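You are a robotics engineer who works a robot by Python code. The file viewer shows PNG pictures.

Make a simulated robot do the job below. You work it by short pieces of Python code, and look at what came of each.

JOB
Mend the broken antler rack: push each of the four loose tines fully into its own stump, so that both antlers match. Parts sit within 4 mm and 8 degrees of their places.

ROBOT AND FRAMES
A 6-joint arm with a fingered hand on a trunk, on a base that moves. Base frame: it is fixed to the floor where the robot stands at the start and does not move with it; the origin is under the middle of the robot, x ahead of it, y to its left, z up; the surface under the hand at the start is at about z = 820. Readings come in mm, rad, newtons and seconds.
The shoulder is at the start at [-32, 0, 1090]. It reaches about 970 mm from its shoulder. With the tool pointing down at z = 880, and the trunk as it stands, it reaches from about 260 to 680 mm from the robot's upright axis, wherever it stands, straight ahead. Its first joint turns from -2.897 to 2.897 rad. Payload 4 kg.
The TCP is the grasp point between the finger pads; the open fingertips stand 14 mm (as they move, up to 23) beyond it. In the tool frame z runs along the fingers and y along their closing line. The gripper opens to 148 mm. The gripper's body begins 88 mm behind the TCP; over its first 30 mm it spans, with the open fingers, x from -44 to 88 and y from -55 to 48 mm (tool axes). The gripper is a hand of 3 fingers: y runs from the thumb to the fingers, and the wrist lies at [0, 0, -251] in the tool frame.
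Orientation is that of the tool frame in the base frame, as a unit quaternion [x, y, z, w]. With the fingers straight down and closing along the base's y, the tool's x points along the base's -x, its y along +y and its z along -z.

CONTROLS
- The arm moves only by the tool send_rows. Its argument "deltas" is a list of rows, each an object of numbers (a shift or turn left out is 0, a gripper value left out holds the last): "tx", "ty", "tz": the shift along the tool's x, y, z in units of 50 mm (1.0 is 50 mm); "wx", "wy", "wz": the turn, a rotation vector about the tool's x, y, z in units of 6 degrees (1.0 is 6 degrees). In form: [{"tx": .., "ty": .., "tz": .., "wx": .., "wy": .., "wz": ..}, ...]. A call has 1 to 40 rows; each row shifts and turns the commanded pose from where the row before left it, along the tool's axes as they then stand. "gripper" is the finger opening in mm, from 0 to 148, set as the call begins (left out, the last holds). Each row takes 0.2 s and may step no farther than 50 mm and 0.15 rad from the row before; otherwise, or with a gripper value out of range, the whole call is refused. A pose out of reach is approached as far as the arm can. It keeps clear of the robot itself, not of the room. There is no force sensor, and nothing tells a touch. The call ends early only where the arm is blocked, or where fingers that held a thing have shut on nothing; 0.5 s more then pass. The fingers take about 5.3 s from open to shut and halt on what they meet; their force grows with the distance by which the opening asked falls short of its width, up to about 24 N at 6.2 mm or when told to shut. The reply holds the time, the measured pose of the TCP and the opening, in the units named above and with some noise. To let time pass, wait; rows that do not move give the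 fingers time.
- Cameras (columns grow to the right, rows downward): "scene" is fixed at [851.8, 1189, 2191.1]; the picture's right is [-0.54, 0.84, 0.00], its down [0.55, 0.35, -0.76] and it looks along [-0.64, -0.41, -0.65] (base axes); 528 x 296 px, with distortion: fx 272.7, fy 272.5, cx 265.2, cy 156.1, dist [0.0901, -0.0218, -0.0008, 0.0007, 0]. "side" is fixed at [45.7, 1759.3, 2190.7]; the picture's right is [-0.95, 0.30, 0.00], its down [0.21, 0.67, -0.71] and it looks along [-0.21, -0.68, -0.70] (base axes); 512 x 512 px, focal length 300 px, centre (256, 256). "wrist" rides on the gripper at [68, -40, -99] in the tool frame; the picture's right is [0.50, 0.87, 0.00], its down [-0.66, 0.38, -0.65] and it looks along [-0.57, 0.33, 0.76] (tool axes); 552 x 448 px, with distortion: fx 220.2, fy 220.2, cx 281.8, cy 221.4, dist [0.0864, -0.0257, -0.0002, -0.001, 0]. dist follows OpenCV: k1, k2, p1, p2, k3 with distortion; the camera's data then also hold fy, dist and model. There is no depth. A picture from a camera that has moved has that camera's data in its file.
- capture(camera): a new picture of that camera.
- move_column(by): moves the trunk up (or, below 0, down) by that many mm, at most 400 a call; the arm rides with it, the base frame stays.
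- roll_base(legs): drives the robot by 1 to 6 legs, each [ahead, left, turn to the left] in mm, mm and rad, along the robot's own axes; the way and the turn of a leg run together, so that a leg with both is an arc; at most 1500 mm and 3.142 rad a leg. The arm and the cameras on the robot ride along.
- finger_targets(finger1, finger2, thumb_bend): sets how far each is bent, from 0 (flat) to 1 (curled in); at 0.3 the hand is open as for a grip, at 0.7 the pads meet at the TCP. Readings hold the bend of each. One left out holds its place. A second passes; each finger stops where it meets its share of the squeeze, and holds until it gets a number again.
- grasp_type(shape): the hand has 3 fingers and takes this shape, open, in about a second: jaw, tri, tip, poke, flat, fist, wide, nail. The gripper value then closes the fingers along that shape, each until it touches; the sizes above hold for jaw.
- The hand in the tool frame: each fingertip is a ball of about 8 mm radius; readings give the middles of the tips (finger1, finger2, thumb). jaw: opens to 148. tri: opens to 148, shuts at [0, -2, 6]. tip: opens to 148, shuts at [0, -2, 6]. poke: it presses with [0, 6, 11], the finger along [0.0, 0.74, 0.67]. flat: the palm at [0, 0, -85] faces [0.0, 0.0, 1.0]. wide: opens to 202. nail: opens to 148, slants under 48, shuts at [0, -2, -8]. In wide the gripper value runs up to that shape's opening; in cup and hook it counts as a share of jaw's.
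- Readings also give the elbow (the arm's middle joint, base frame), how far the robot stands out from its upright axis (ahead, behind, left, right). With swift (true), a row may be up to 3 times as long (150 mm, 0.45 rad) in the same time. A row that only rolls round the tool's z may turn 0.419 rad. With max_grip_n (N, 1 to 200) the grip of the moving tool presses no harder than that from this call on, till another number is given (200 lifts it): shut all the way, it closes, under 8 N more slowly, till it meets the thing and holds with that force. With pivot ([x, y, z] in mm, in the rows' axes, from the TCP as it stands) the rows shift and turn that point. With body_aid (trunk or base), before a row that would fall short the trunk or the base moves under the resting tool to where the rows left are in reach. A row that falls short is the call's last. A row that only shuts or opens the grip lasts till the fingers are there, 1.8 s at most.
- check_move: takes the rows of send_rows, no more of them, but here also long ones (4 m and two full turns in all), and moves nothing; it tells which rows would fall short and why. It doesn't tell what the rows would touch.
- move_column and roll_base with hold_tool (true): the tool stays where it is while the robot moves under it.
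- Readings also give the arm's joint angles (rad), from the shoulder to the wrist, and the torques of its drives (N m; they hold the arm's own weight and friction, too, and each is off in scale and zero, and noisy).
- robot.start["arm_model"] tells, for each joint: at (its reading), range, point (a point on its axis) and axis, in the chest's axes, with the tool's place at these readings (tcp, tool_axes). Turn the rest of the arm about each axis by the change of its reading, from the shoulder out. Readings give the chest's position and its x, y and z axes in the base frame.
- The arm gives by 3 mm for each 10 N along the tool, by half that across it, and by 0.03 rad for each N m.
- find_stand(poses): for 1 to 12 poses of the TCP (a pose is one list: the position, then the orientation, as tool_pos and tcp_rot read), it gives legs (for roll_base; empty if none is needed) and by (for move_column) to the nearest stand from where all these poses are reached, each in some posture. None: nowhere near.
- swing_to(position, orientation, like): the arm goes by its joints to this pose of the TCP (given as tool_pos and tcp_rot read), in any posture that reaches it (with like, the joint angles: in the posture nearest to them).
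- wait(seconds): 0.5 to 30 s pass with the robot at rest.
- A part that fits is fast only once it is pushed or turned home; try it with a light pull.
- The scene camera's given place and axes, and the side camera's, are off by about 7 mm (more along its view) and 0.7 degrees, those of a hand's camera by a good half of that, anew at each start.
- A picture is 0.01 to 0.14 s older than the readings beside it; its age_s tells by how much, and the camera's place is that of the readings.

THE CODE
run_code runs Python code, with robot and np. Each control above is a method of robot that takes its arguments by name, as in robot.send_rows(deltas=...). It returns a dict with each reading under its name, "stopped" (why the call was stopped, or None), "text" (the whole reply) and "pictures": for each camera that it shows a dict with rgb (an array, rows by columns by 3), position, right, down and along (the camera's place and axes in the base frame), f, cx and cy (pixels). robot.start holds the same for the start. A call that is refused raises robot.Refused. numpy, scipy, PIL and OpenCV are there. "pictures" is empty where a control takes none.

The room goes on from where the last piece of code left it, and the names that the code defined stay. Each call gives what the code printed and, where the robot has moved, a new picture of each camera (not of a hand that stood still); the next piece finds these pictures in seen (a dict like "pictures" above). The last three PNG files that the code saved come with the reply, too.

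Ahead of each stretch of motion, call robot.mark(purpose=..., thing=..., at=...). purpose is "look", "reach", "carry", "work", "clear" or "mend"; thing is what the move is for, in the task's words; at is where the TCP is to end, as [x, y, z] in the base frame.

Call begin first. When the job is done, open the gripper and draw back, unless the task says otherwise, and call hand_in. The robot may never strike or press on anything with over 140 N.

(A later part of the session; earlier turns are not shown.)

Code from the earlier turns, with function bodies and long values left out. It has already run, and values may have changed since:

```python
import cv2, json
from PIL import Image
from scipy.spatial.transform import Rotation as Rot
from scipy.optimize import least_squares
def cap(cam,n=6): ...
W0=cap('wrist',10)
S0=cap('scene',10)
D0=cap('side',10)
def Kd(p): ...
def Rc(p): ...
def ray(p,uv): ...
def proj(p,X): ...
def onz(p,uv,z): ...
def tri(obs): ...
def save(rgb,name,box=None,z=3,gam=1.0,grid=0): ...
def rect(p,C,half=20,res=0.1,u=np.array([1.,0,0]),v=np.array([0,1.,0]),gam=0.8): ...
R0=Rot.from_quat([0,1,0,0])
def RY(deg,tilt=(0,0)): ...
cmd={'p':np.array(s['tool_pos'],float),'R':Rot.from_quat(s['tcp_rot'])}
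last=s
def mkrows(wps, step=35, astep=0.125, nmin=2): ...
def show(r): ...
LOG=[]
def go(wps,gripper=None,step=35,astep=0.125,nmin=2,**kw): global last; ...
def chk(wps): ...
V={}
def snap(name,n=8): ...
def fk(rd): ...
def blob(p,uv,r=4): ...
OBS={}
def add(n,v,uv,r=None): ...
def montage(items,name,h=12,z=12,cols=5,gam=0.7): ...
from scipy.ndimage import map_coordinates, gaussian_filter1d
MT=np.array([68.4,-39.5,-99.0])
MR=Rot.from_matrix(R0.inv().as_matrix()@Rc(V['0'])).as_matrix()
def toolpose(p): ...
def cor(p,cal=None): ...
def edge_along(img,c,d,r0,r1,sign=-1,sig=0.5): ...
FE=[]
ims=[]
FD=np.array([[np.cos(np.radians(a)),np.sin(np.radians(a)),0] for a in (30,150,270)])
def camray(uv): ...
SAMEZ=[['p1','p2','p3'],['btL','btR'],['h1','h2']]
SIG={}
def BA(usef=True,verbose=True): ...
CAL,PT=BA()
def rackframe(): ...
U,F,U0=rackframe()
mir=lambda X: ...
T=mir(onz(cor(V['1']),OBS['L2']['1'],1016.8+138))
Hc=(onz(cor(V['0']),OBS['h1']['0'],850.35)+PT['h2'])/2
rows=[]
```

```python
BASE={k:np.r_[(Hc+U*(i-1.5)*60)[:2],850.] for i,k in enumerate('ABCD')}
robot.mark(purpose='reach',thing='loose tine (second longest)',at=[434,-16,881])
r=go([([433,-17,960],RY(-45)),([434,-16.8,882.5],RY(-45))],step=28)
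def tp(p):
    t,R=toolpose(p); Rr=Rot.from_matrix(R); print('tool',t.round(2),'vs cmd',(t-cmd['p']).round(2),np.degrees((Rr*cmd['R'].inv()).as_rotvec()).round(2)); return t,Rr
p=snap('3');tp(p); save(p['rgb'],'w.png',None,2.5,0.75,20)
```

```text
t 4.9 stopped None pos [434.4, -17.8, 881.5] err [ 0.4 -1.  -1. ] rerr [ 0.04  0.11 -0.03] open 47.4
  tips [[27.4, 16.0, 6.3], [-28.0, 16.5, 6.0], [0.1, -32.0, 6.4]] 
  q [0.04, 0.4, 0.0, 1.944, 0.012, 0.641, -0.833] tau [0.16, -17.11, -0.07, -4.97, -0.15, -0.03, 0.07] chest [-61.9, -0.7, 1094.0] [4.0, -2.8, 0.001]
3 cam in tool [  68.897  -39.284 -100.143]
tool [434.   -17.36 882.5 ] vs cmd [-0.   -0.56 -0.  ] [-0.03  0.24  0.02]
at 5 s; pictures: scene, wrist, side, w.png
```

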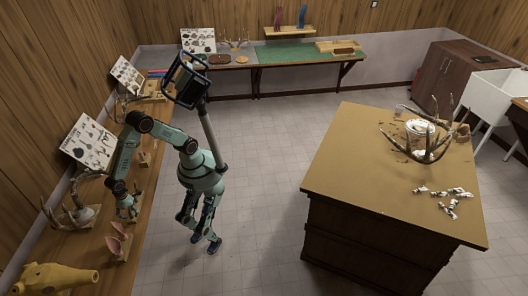

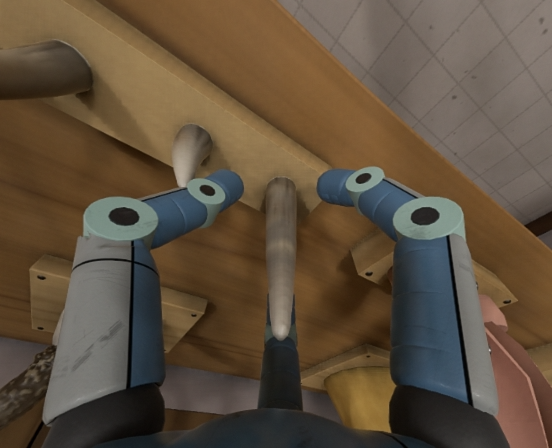

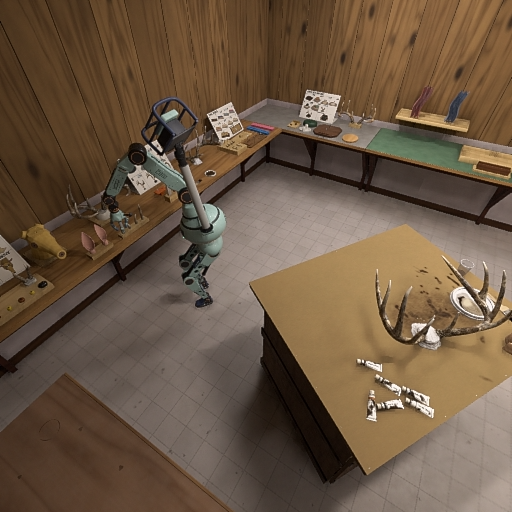

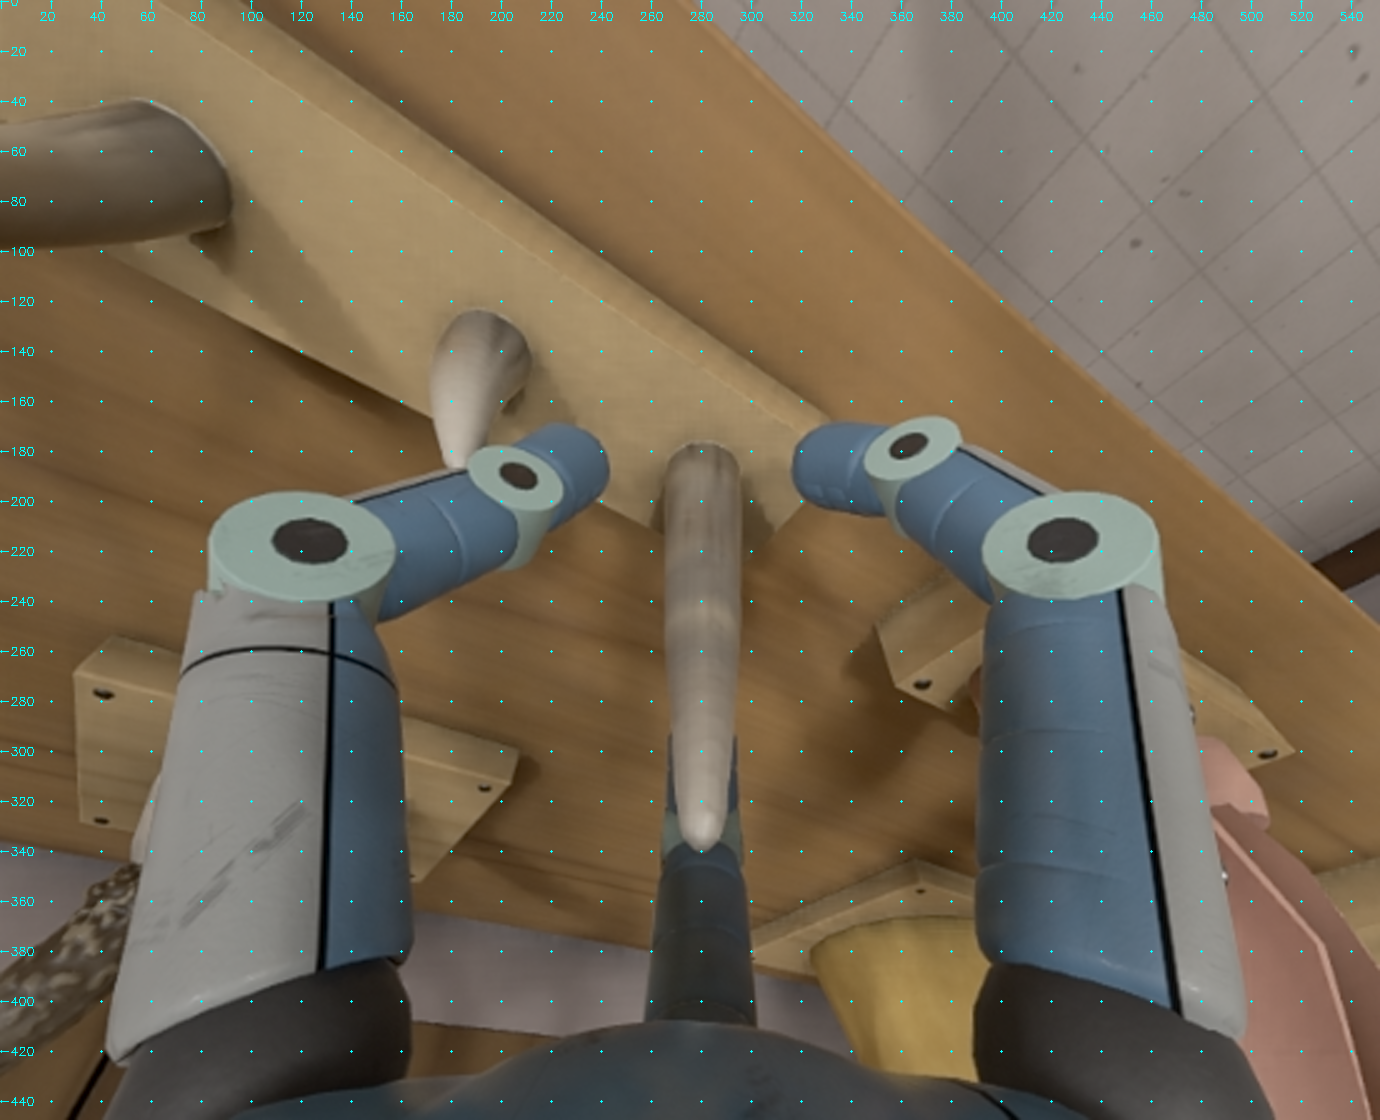

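```python
for n in ['p1','p2','p3','e1','d1','Dt','Ct']: print(n,proj(cor(V['3']),PT[n]))
add('p1','3',(40.8,276.8),6);add('p2','3',(193.3,314.5),4);add('p4','3',(40,327.6),4);add('e1','3',(368.4,273),5);add('d1','3',(367.7,355.7),3);add('Dt','3',(280.3,333));add('Ct','3',(182.2,183.0))
SAMEZ[0].append('p4')
CAL,PT=BA()
montage([(n+'3','3',OBS[n]['3']) for n in OBS if '3' in OBS[n]],'m.png',14,10)
a=save(V['3']['rgb'],None,(160,110,340,250),8,0.7,10)
def circ(C,r,n=60,R=np.eye(3)): return C+np.array([[r*np.cos(t),r*np.sin(t),0] for t in np.linspace(0,2*np.pi,n)])@R.T
def dots(a,p,X,box,z,col=(255,0,0),r=1):
    for e in proj(p,X): cv2.circle(a,(int((e[0]-box[0]+.5)*z),int((e[1]-box[1]+.5)*z)),r,col,-1)
dots(a,cor(V['3']),circ(BASE['D'],10),(160,110),8);dots(a,cor(V['3']),circ(BASE['C'],9.5),(160,110),8)
Image.fromarray(a).save('a.png')
```

```text
p1 [[ 41.423 276.525]]
p2 [[194.092 314.129]]
p3 [[162.9   349.624]]
e1 [[369.499 275.389]]
d1 [[368.185 356.167]]
Dt [[282.026 331.718]]
Ct [[185.831 184.081]]
cal [ 2.74  -0.289  1.927 -0.154 -0.085  0.317] sd [0.491 0.374 0.912 0.041 0.052 0.055] fing [ 0.993  1.513 -0.409  1.721 -0.055  0.987  0.07 ] 0.13887794203332599
{'0': 0.19, '1': 0.22, '2': 0.37, '3': 0.21}
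h2 [441.64  11.13 848.91] [0.6 0.3 1.5] {}
p1 [ 477.95 -270.93  842.58] [0.4 0.4 0.9] {}
p2 [ 590.23 -173.4   842.71] [0.4 0.4 0.9] {}
p3 [ 673.9  -271.41  842.52] [0.6 0.8 1. ] {'1': [0.8, 0.0]}
e1 [541.76  36.92 855.97] [0.7 0.3 1. ] {}
d1 [798.68  33.23 839.15] [1.  0.6 1.1] {}
eye [802.92  67.54 995.57] [3.  1.1 1.9] {}
Dt [416.01 -11.96 953.78] [0.5 0.2 0.9] {'1': [0.6, 0.1]}
Ct [395.17 -51.69 892.99] [0.5 0.3 1. ] {'2': [-1.1, -0.6]}
Bt [ 334.96 -105.19  919.33] [0.5 0.4 1. ] {'0': [-0.7, 0.1]}
btR [ 365.94 -207.84 1015.75] [0.4 0.4 1. ] {}
btL [ 543.71  -54.24 1015.74] [0.8 0.4 1. ] {}
L1 [ 615.93 -239.45 1024.02] [1.4 0.8 1.4] {}
L3 [ 683.33 -125.79 1135.43] [1.8 0.5 1.1] {}
L4 [ 643.88  -71.4  1101.96] [2.1 0.5 1.4] {}
s2 [ 491.74 -380.53 1016.89] [0.4 0.4 0.9] {}
at 5 s; pictures: m.png, a.png
```

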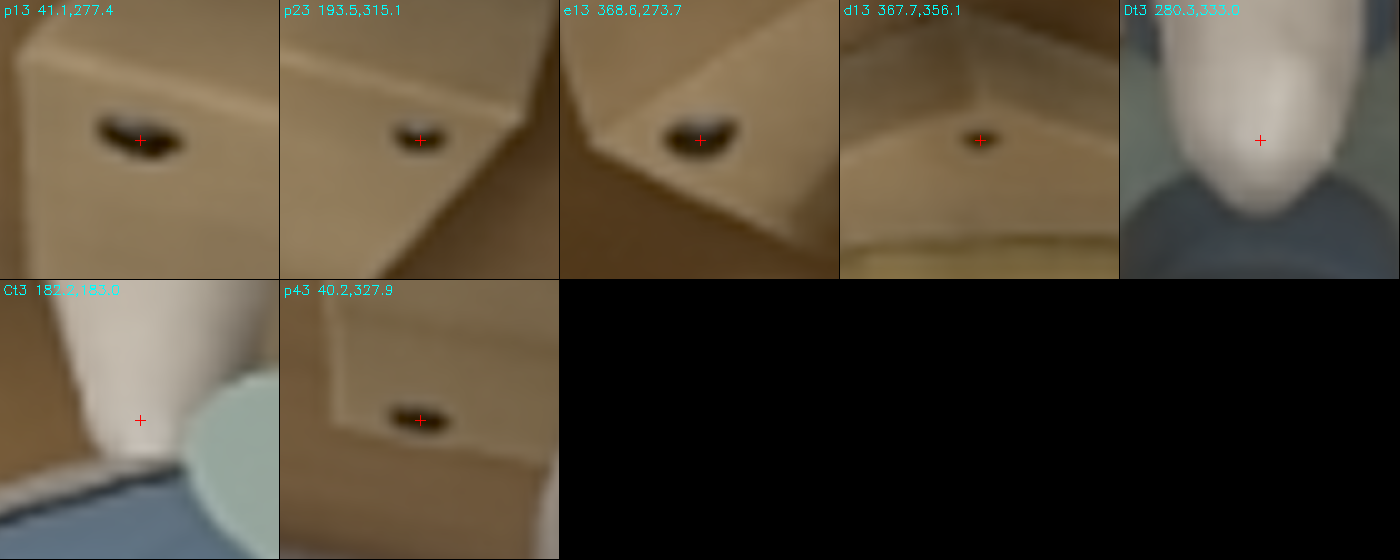

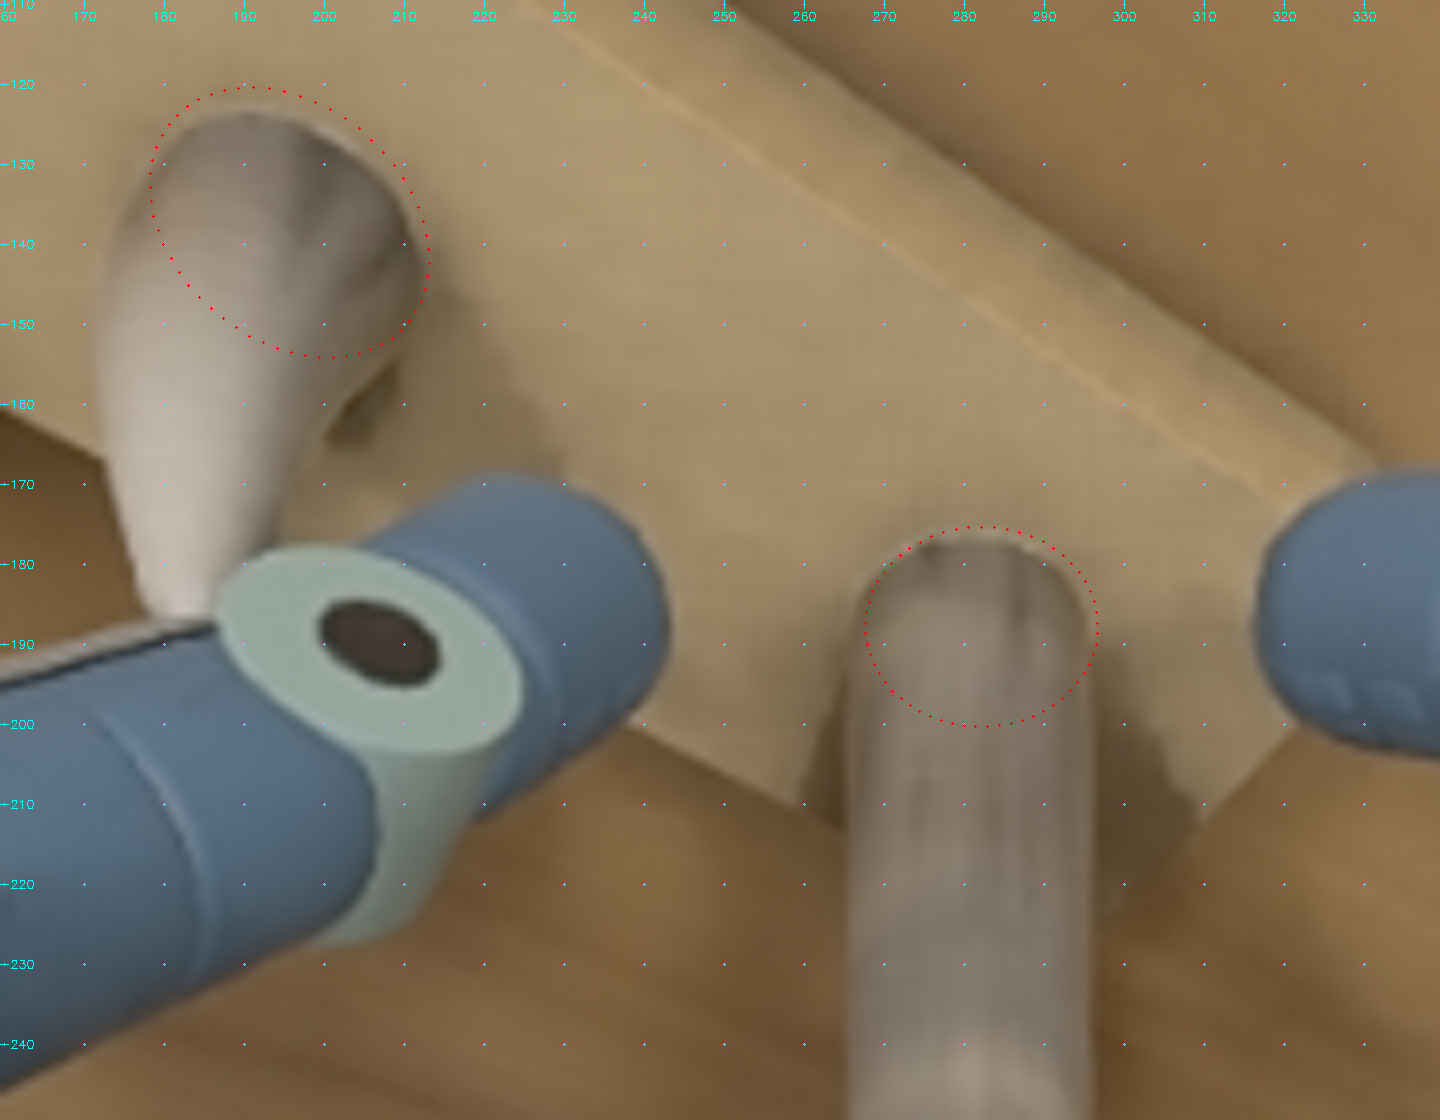

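```python
def grip(g,n=1,**kw):
    global last
    r=robot.send_rows(deltas=[{} for i in range(n)],gripper=g,**kw); last=r; show(r); LOG.append(({k:v for k,v in r.items() if k!='pictures'},cmd['p'].copy(),cmd['R'])); return r
r=grip(0)
p=snap('4');tp(p)
box=(190,130,370,360)
Image.fromarray(np.hstack([save(V[k]['rgb'],None,box,4,0.7,10) for k in '34'])).save('a.png')
```

```text
t 7.0 stopped None pos [434.5, -17.9, 881.6] err [ 0.5 -1.1 -0.9] rerr [ 0.    0.   -0.03] open 13.9
  tips [[12.4, 7.1, 4.8], [-14.6, 8.4, 5.6], [-0.4, -13.5, 5.0]] 
  q [0.04, 0.398, 0.0, 1.946, 0.012, 0.639, -0.833] tau [0.25, -17.13, -0.16, -5.02, -0.02, 0.16, 0.03] chest [-61.9, -0.7, 1094.0] [4.0, -2.8, 0.001]
4 cam in tool [  68.782  -39.278 -100.1  ]
tool [434.2  -17.47 882.55] vs cmd [ 0.2  -0.67  0.05] [-0.04  0.12  0.03]
at 7 s; pictures: scene, wrist, side, a.png
```

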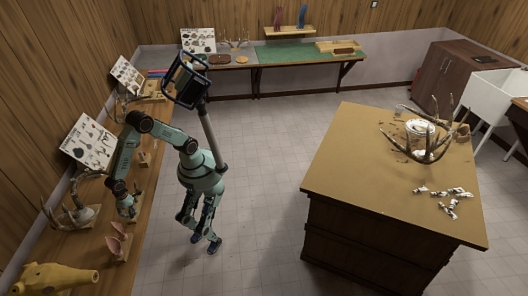

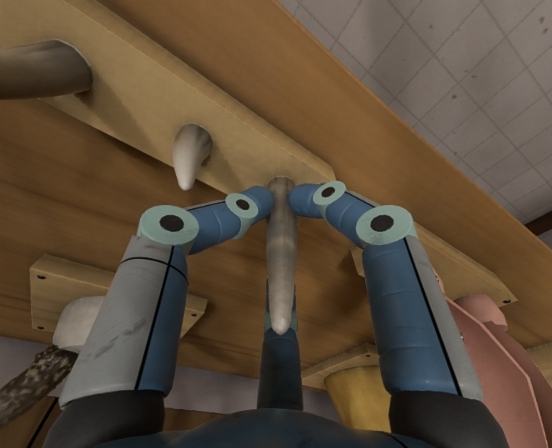

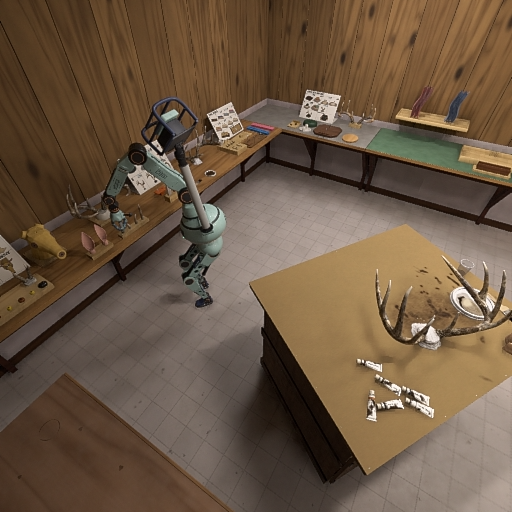

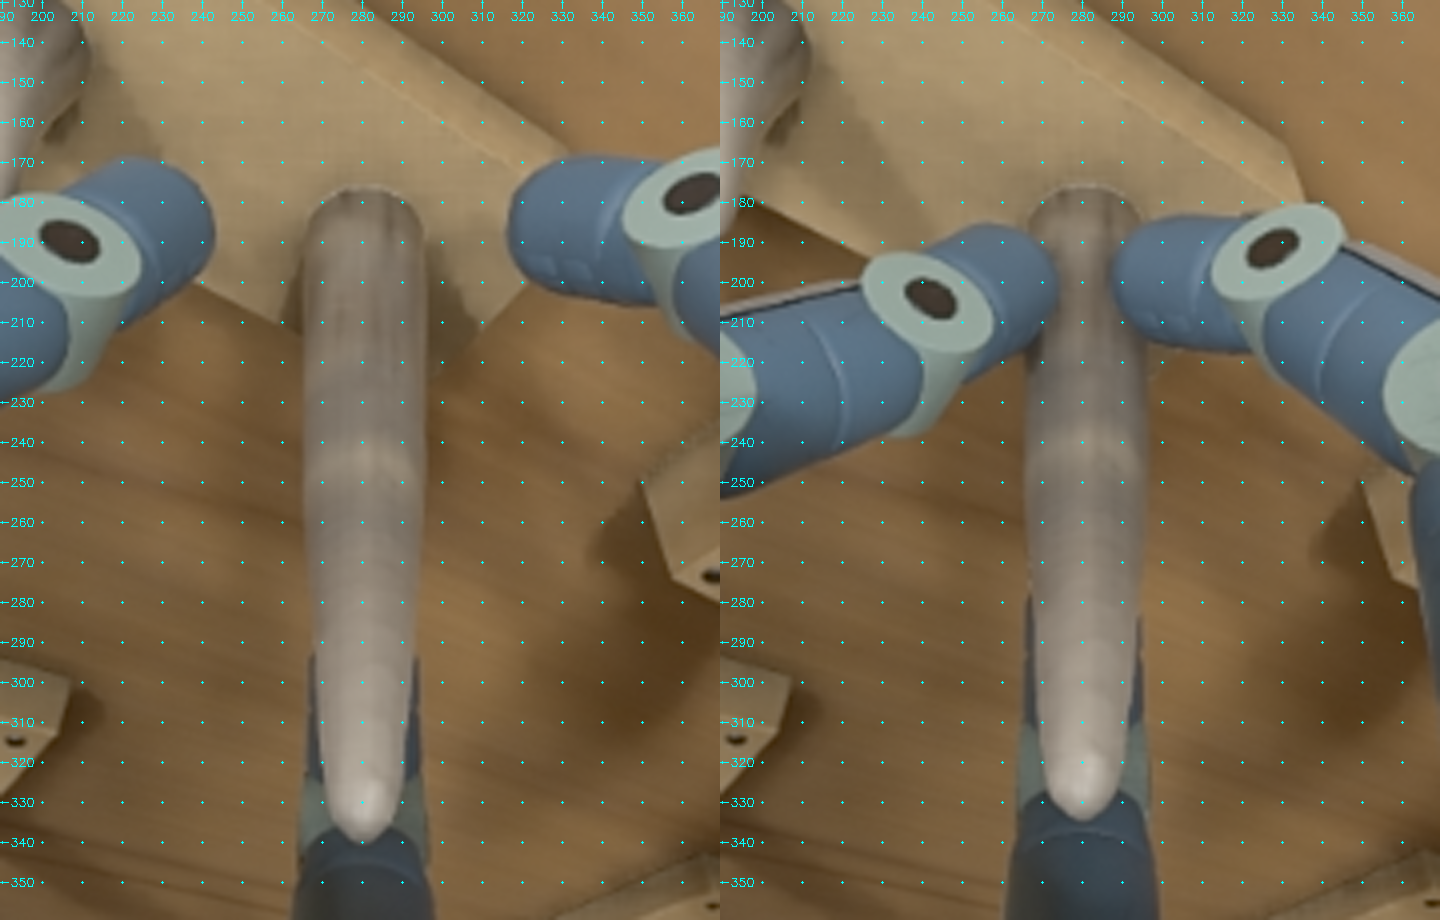

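```python
robot.mark(purpose='carry',thing='loose tine (second longest)',at=[406,-374,1095])
r=go([(cmd['p']+[0,0,48],cmd['R'])],step=9)
p=snap('5');tp(p)
box=(190,110,370,360)
Image.fromarray(np.hstack([save(V[k]['rgb'],None,box,4,0.7,10) for k in '45'])).save('a.png')
save(p['rgb'],'b.png',(245,125,315,215),12,0.7,10)
```

```text
t 8.9 stopped None pos [432.4, -16.8, 932.5] err [-1.6  0.   2. ] rerr [ 0.    0.   -0.03] open 14.0
  tips [[12.4, 7.1, 4.8], [-14.6, 8.4, 5.6], [-0.4, -13.5, 5.0]] 
  q [0.04, 0.302, 0.0, 1.923, 0.01, 0.756, -0.831] tau [-0.13, -15.62, -0.18, -6.4, -0.05, 0.05, 0.08] chest [-61.9, -0.7, 1094.0] [4.0, -2.8, 0.001]
5 cam in tool [ 68.428 -40.056 -98.4  ]
tool [431.65 -17.04 931.61] vs cmd [-2.35 -0.24  1.11] [0.04 0.21 0.02]
at 9 s; pictures: scene, wrist, side, a.png, b.png
```

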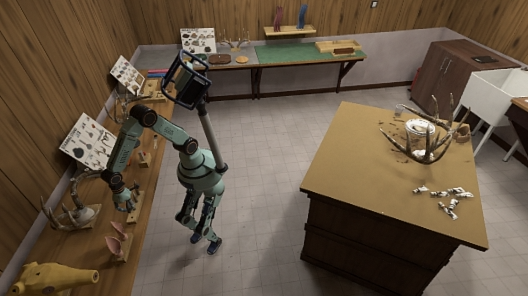

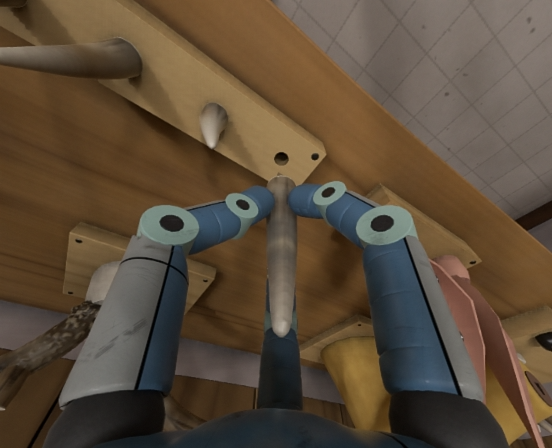

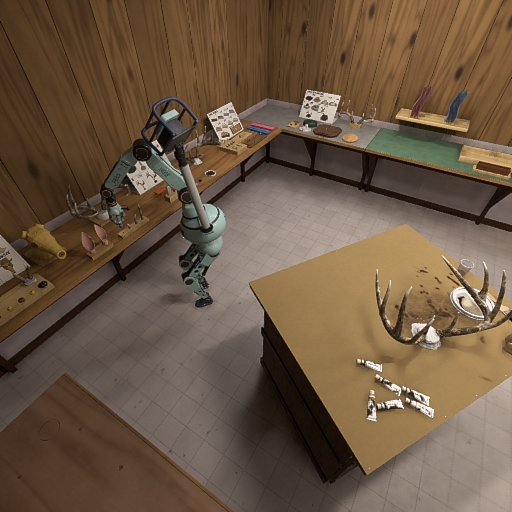

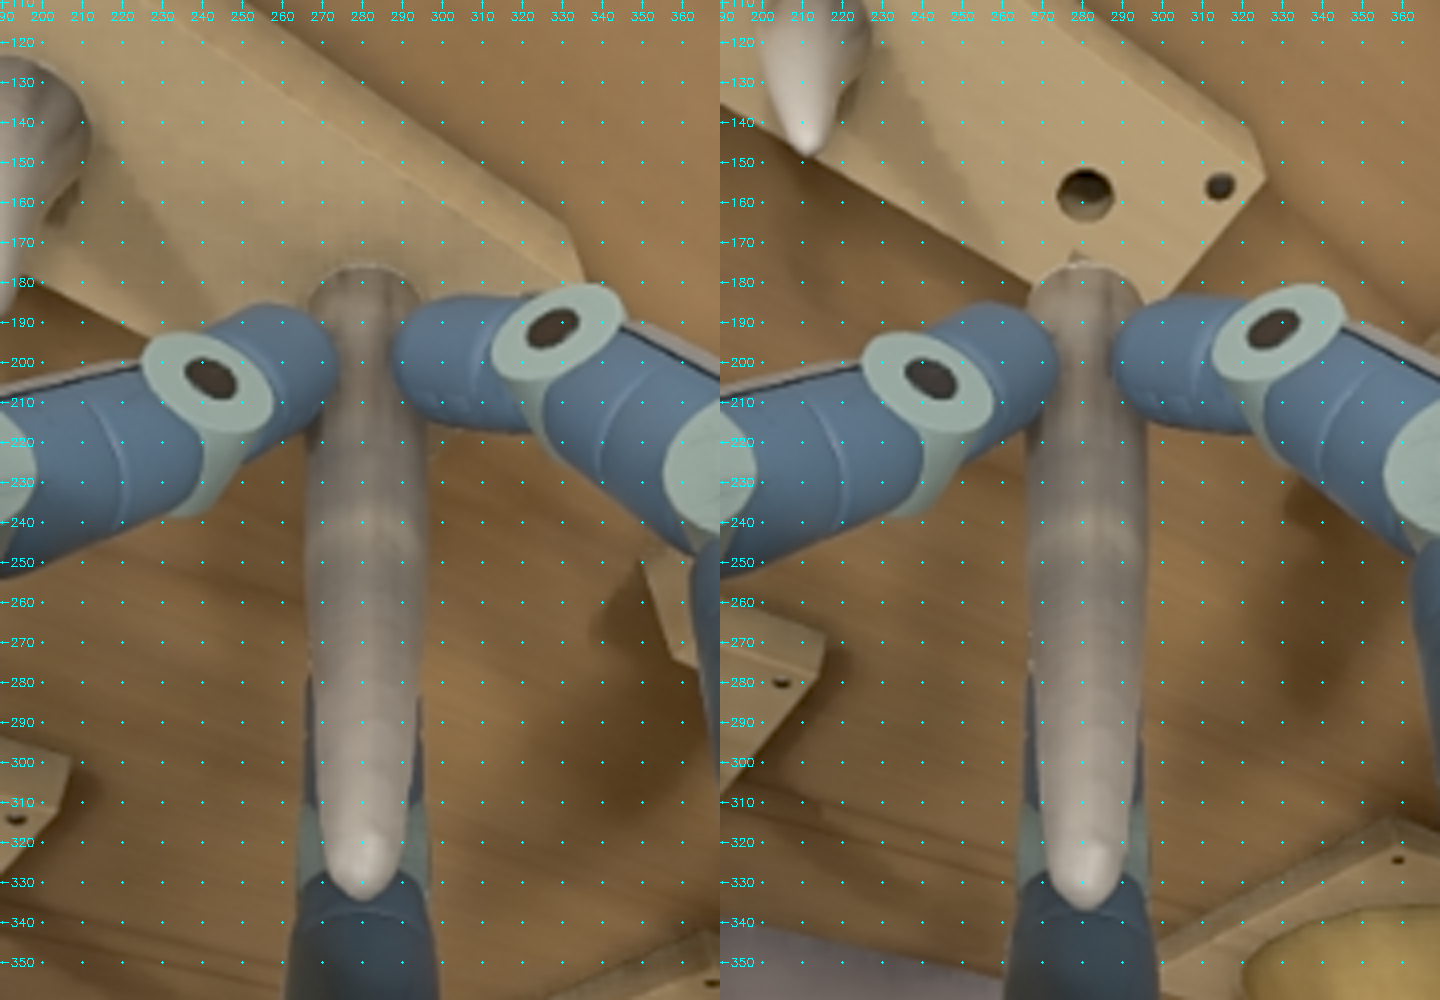

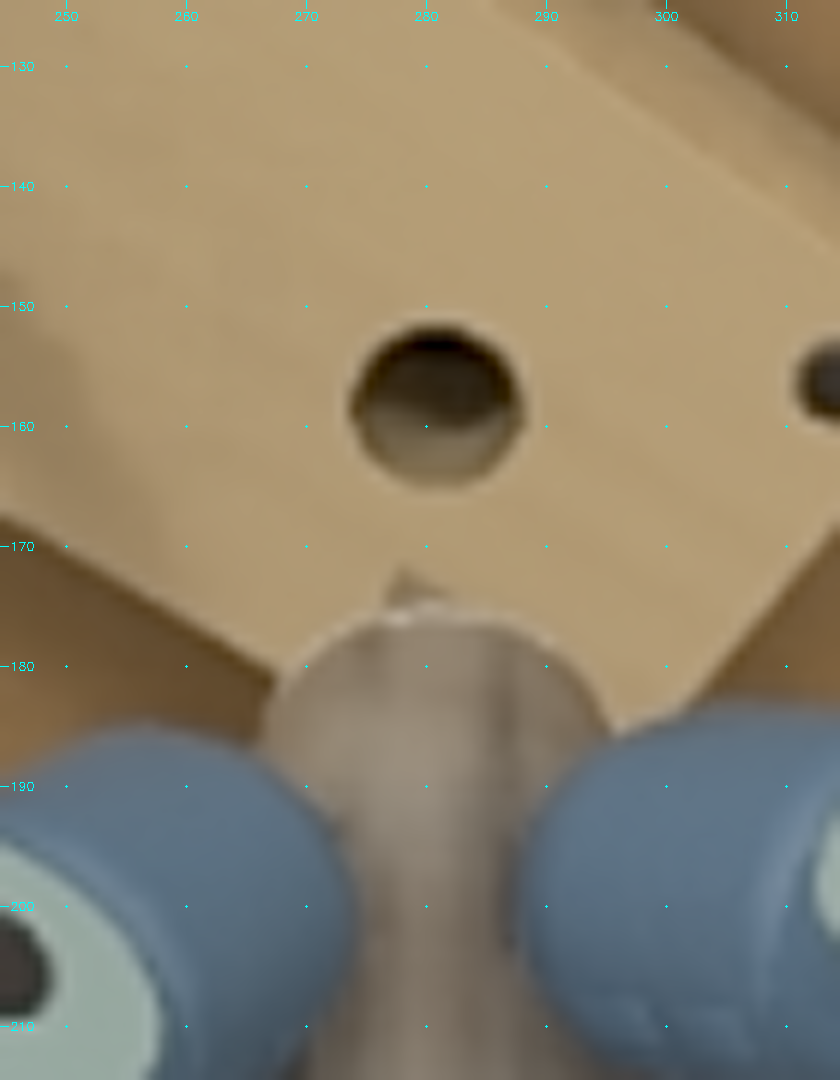

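```python
for uv in [(0,45),(127,201),(205,292)]:
    X=onz(cor(V['0']),uv,820);print('bench back',X,X@F)
for uv in [(0,100),(60,168),(125,232)]:
    X=onz(cor(V['0']),uv,820);print('band',X,X@F)
print('s2 f',PT['s2']@F)
print('poster',tri([(S0,(59,148.5)),(D0,(117.5,161.5))]),tri([(S0,(102,175)),(D0,(140,194.3))]))
r=go([([430,-30,1040],RY(-58)),([422,-170,1135],RY(-100))])
p=snap('6');tp(p); save(p['rgb'],'w.png',None,2.5,0.75,20)
```

```text
bench back [ 525.46  -571.117  820.   ] -775.6750269835273
bench back [ 783.233 -352.161  820.   ] -778.3061919447991
bench back [1135.3    -29.005  820.   ] -763.6500884015451
band [ 635.5   -586.385  820.   ] -859.1234860544062
band [ 753.234 -495.437  820.   ] -867.1821764441942
band [ 914.853 -344.565  820.   ] -858.543072934687
s2 f -609.3559357506474
poster (array([ 407.027, -568.428, 1115.615]), array([ 0.067,  0.35 ,  0.075, -0.437])) (array([ 311.284, -457.913,  873.369]), array([ 0.011,  0.048,  0.011, -0.057]))
t 11.5 stopped None pos [421.8, -168.2, 1137.1] err [-0.2  1.8  2.1] rerr [ 0.32 -0.03  0.02] open 14.0
  tips [[12.4, 7.1, 4.8], [-14.6, 8.4, 5.6], [-0.4, -13.5, 5.0]] 
  q [0.401, 0.134, 0.0, 1.545, 0.07, 1.316, -0.241] tau [0.5, -15.02, -0.13, -7.41, -0.07, -0.07, 0.07] chest [-61.9, -0.9, 1094.0] [4.0, -2.8, 0.001]
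6 cam in tool [ 68.871 -38.263 -98.995]
tool [ 423.4  -167.85 1137.1 ] vs cmd [1.4  2.15 2.1 ] [ 0.35 -0.12  0.13]
at 12 s; pictures: scene, wrist, side, w.png
```

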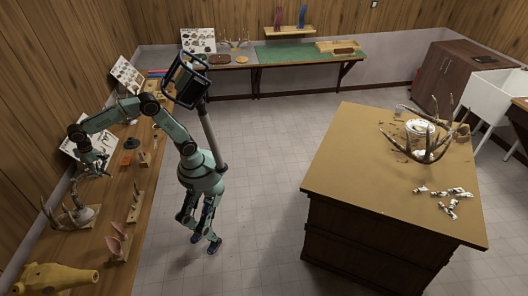

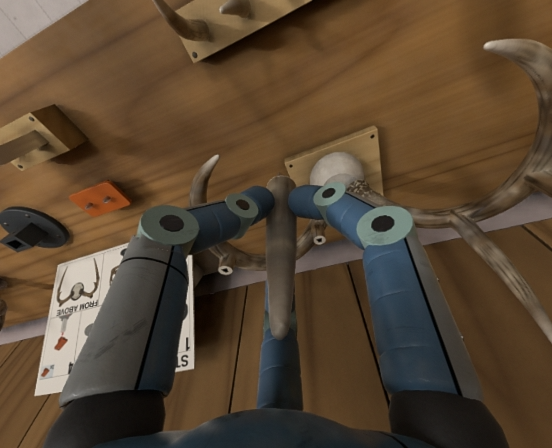

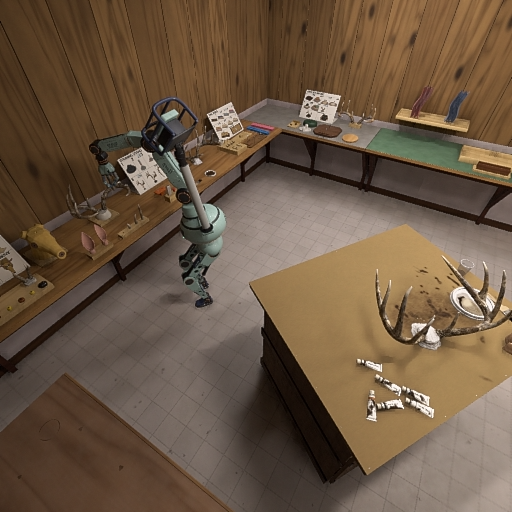

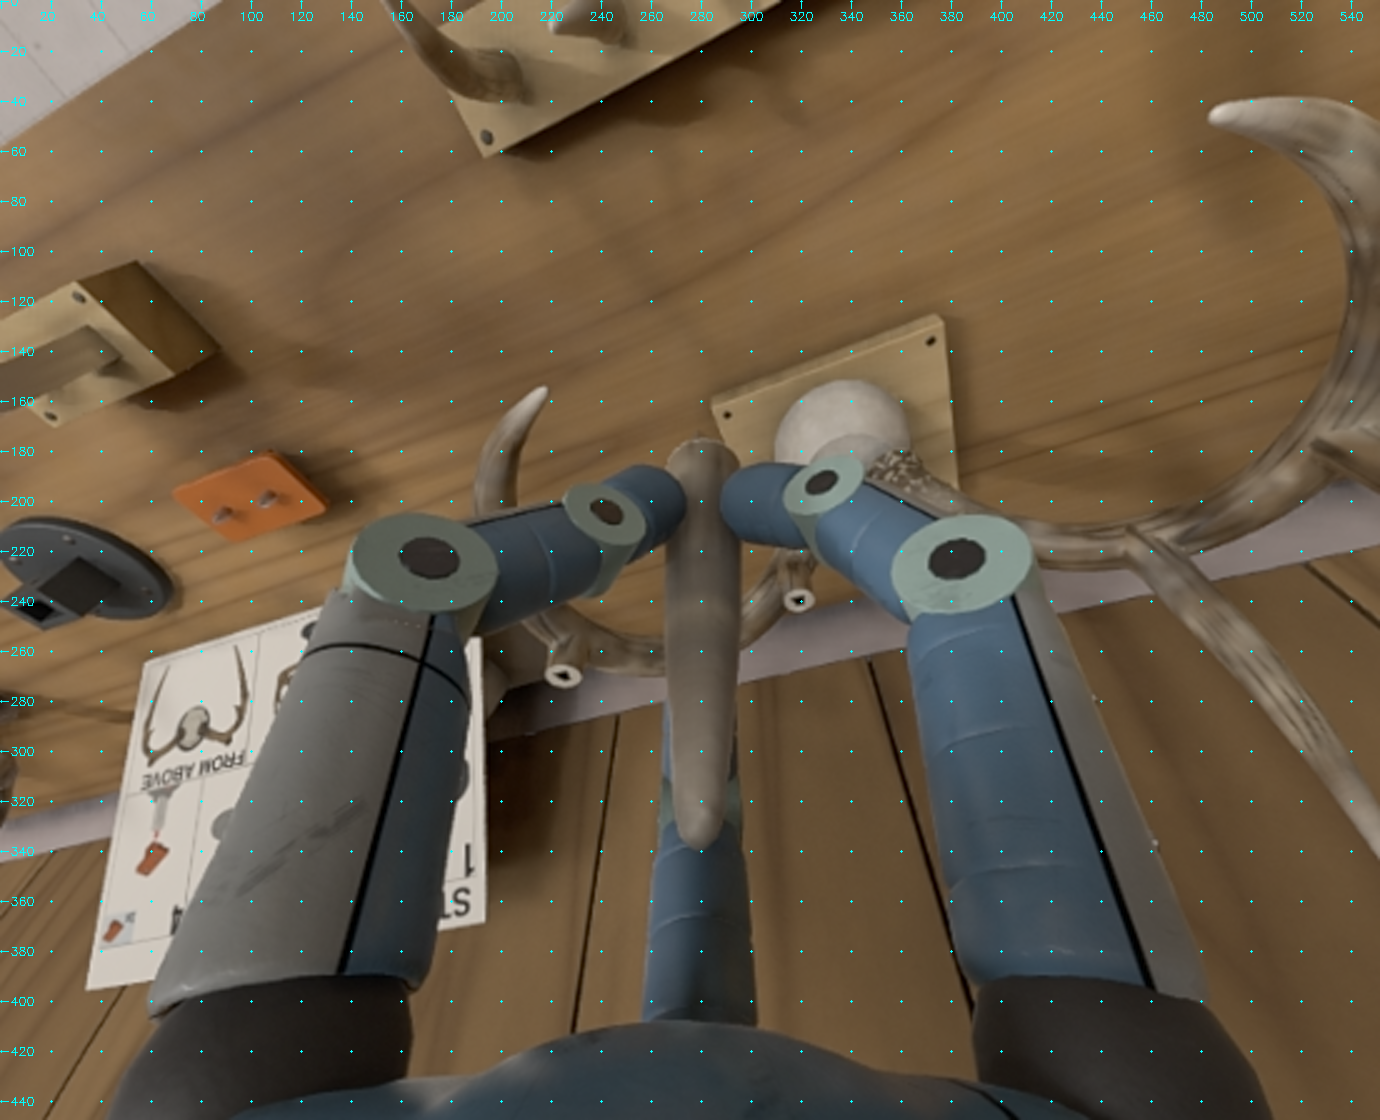

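```python
r=go([([409,-335,1128],RY(-143)),([406,-374,1110],RY(-152))])
p=snap('7');tp(p); save(p['rgb'],'w.png',None,2.5,0.75,20)
save(p['rgb'],'b.png',(245,125,315,215),12,0.7,10)
```

```text
t 13.8 stopped None pos [404.0, -372.8, 1111.4] err [-2.   1.2  1.4] rerr [-0.19 -0.17 -0.09] open 14.0
  tips [[12.4, 7.1, 4.8], [-14.6, 8.4, 5.6], [-0.4, -13.5, 5.0]] 
  q [0.768, 0.424, 0.0, 1.218, 0.113, 1.379, 0.298] tau [1.95, -18.71, -0.1, -7.41, -0.1, -0.08, -0.02] chest [-62.0, -0.6, 1094.0] [4.0, -2.8, 0.001]
7 cam in tool [ 67.292 -39.91  -99.31 ]
tool [ 403.24 -372.91 1111.51] vs cmd [-2.76  1.09  1.51] [-0.1  -0.29  0.07]
at 14 s; pictures: scene, wrist, side, w.png, b.png
```

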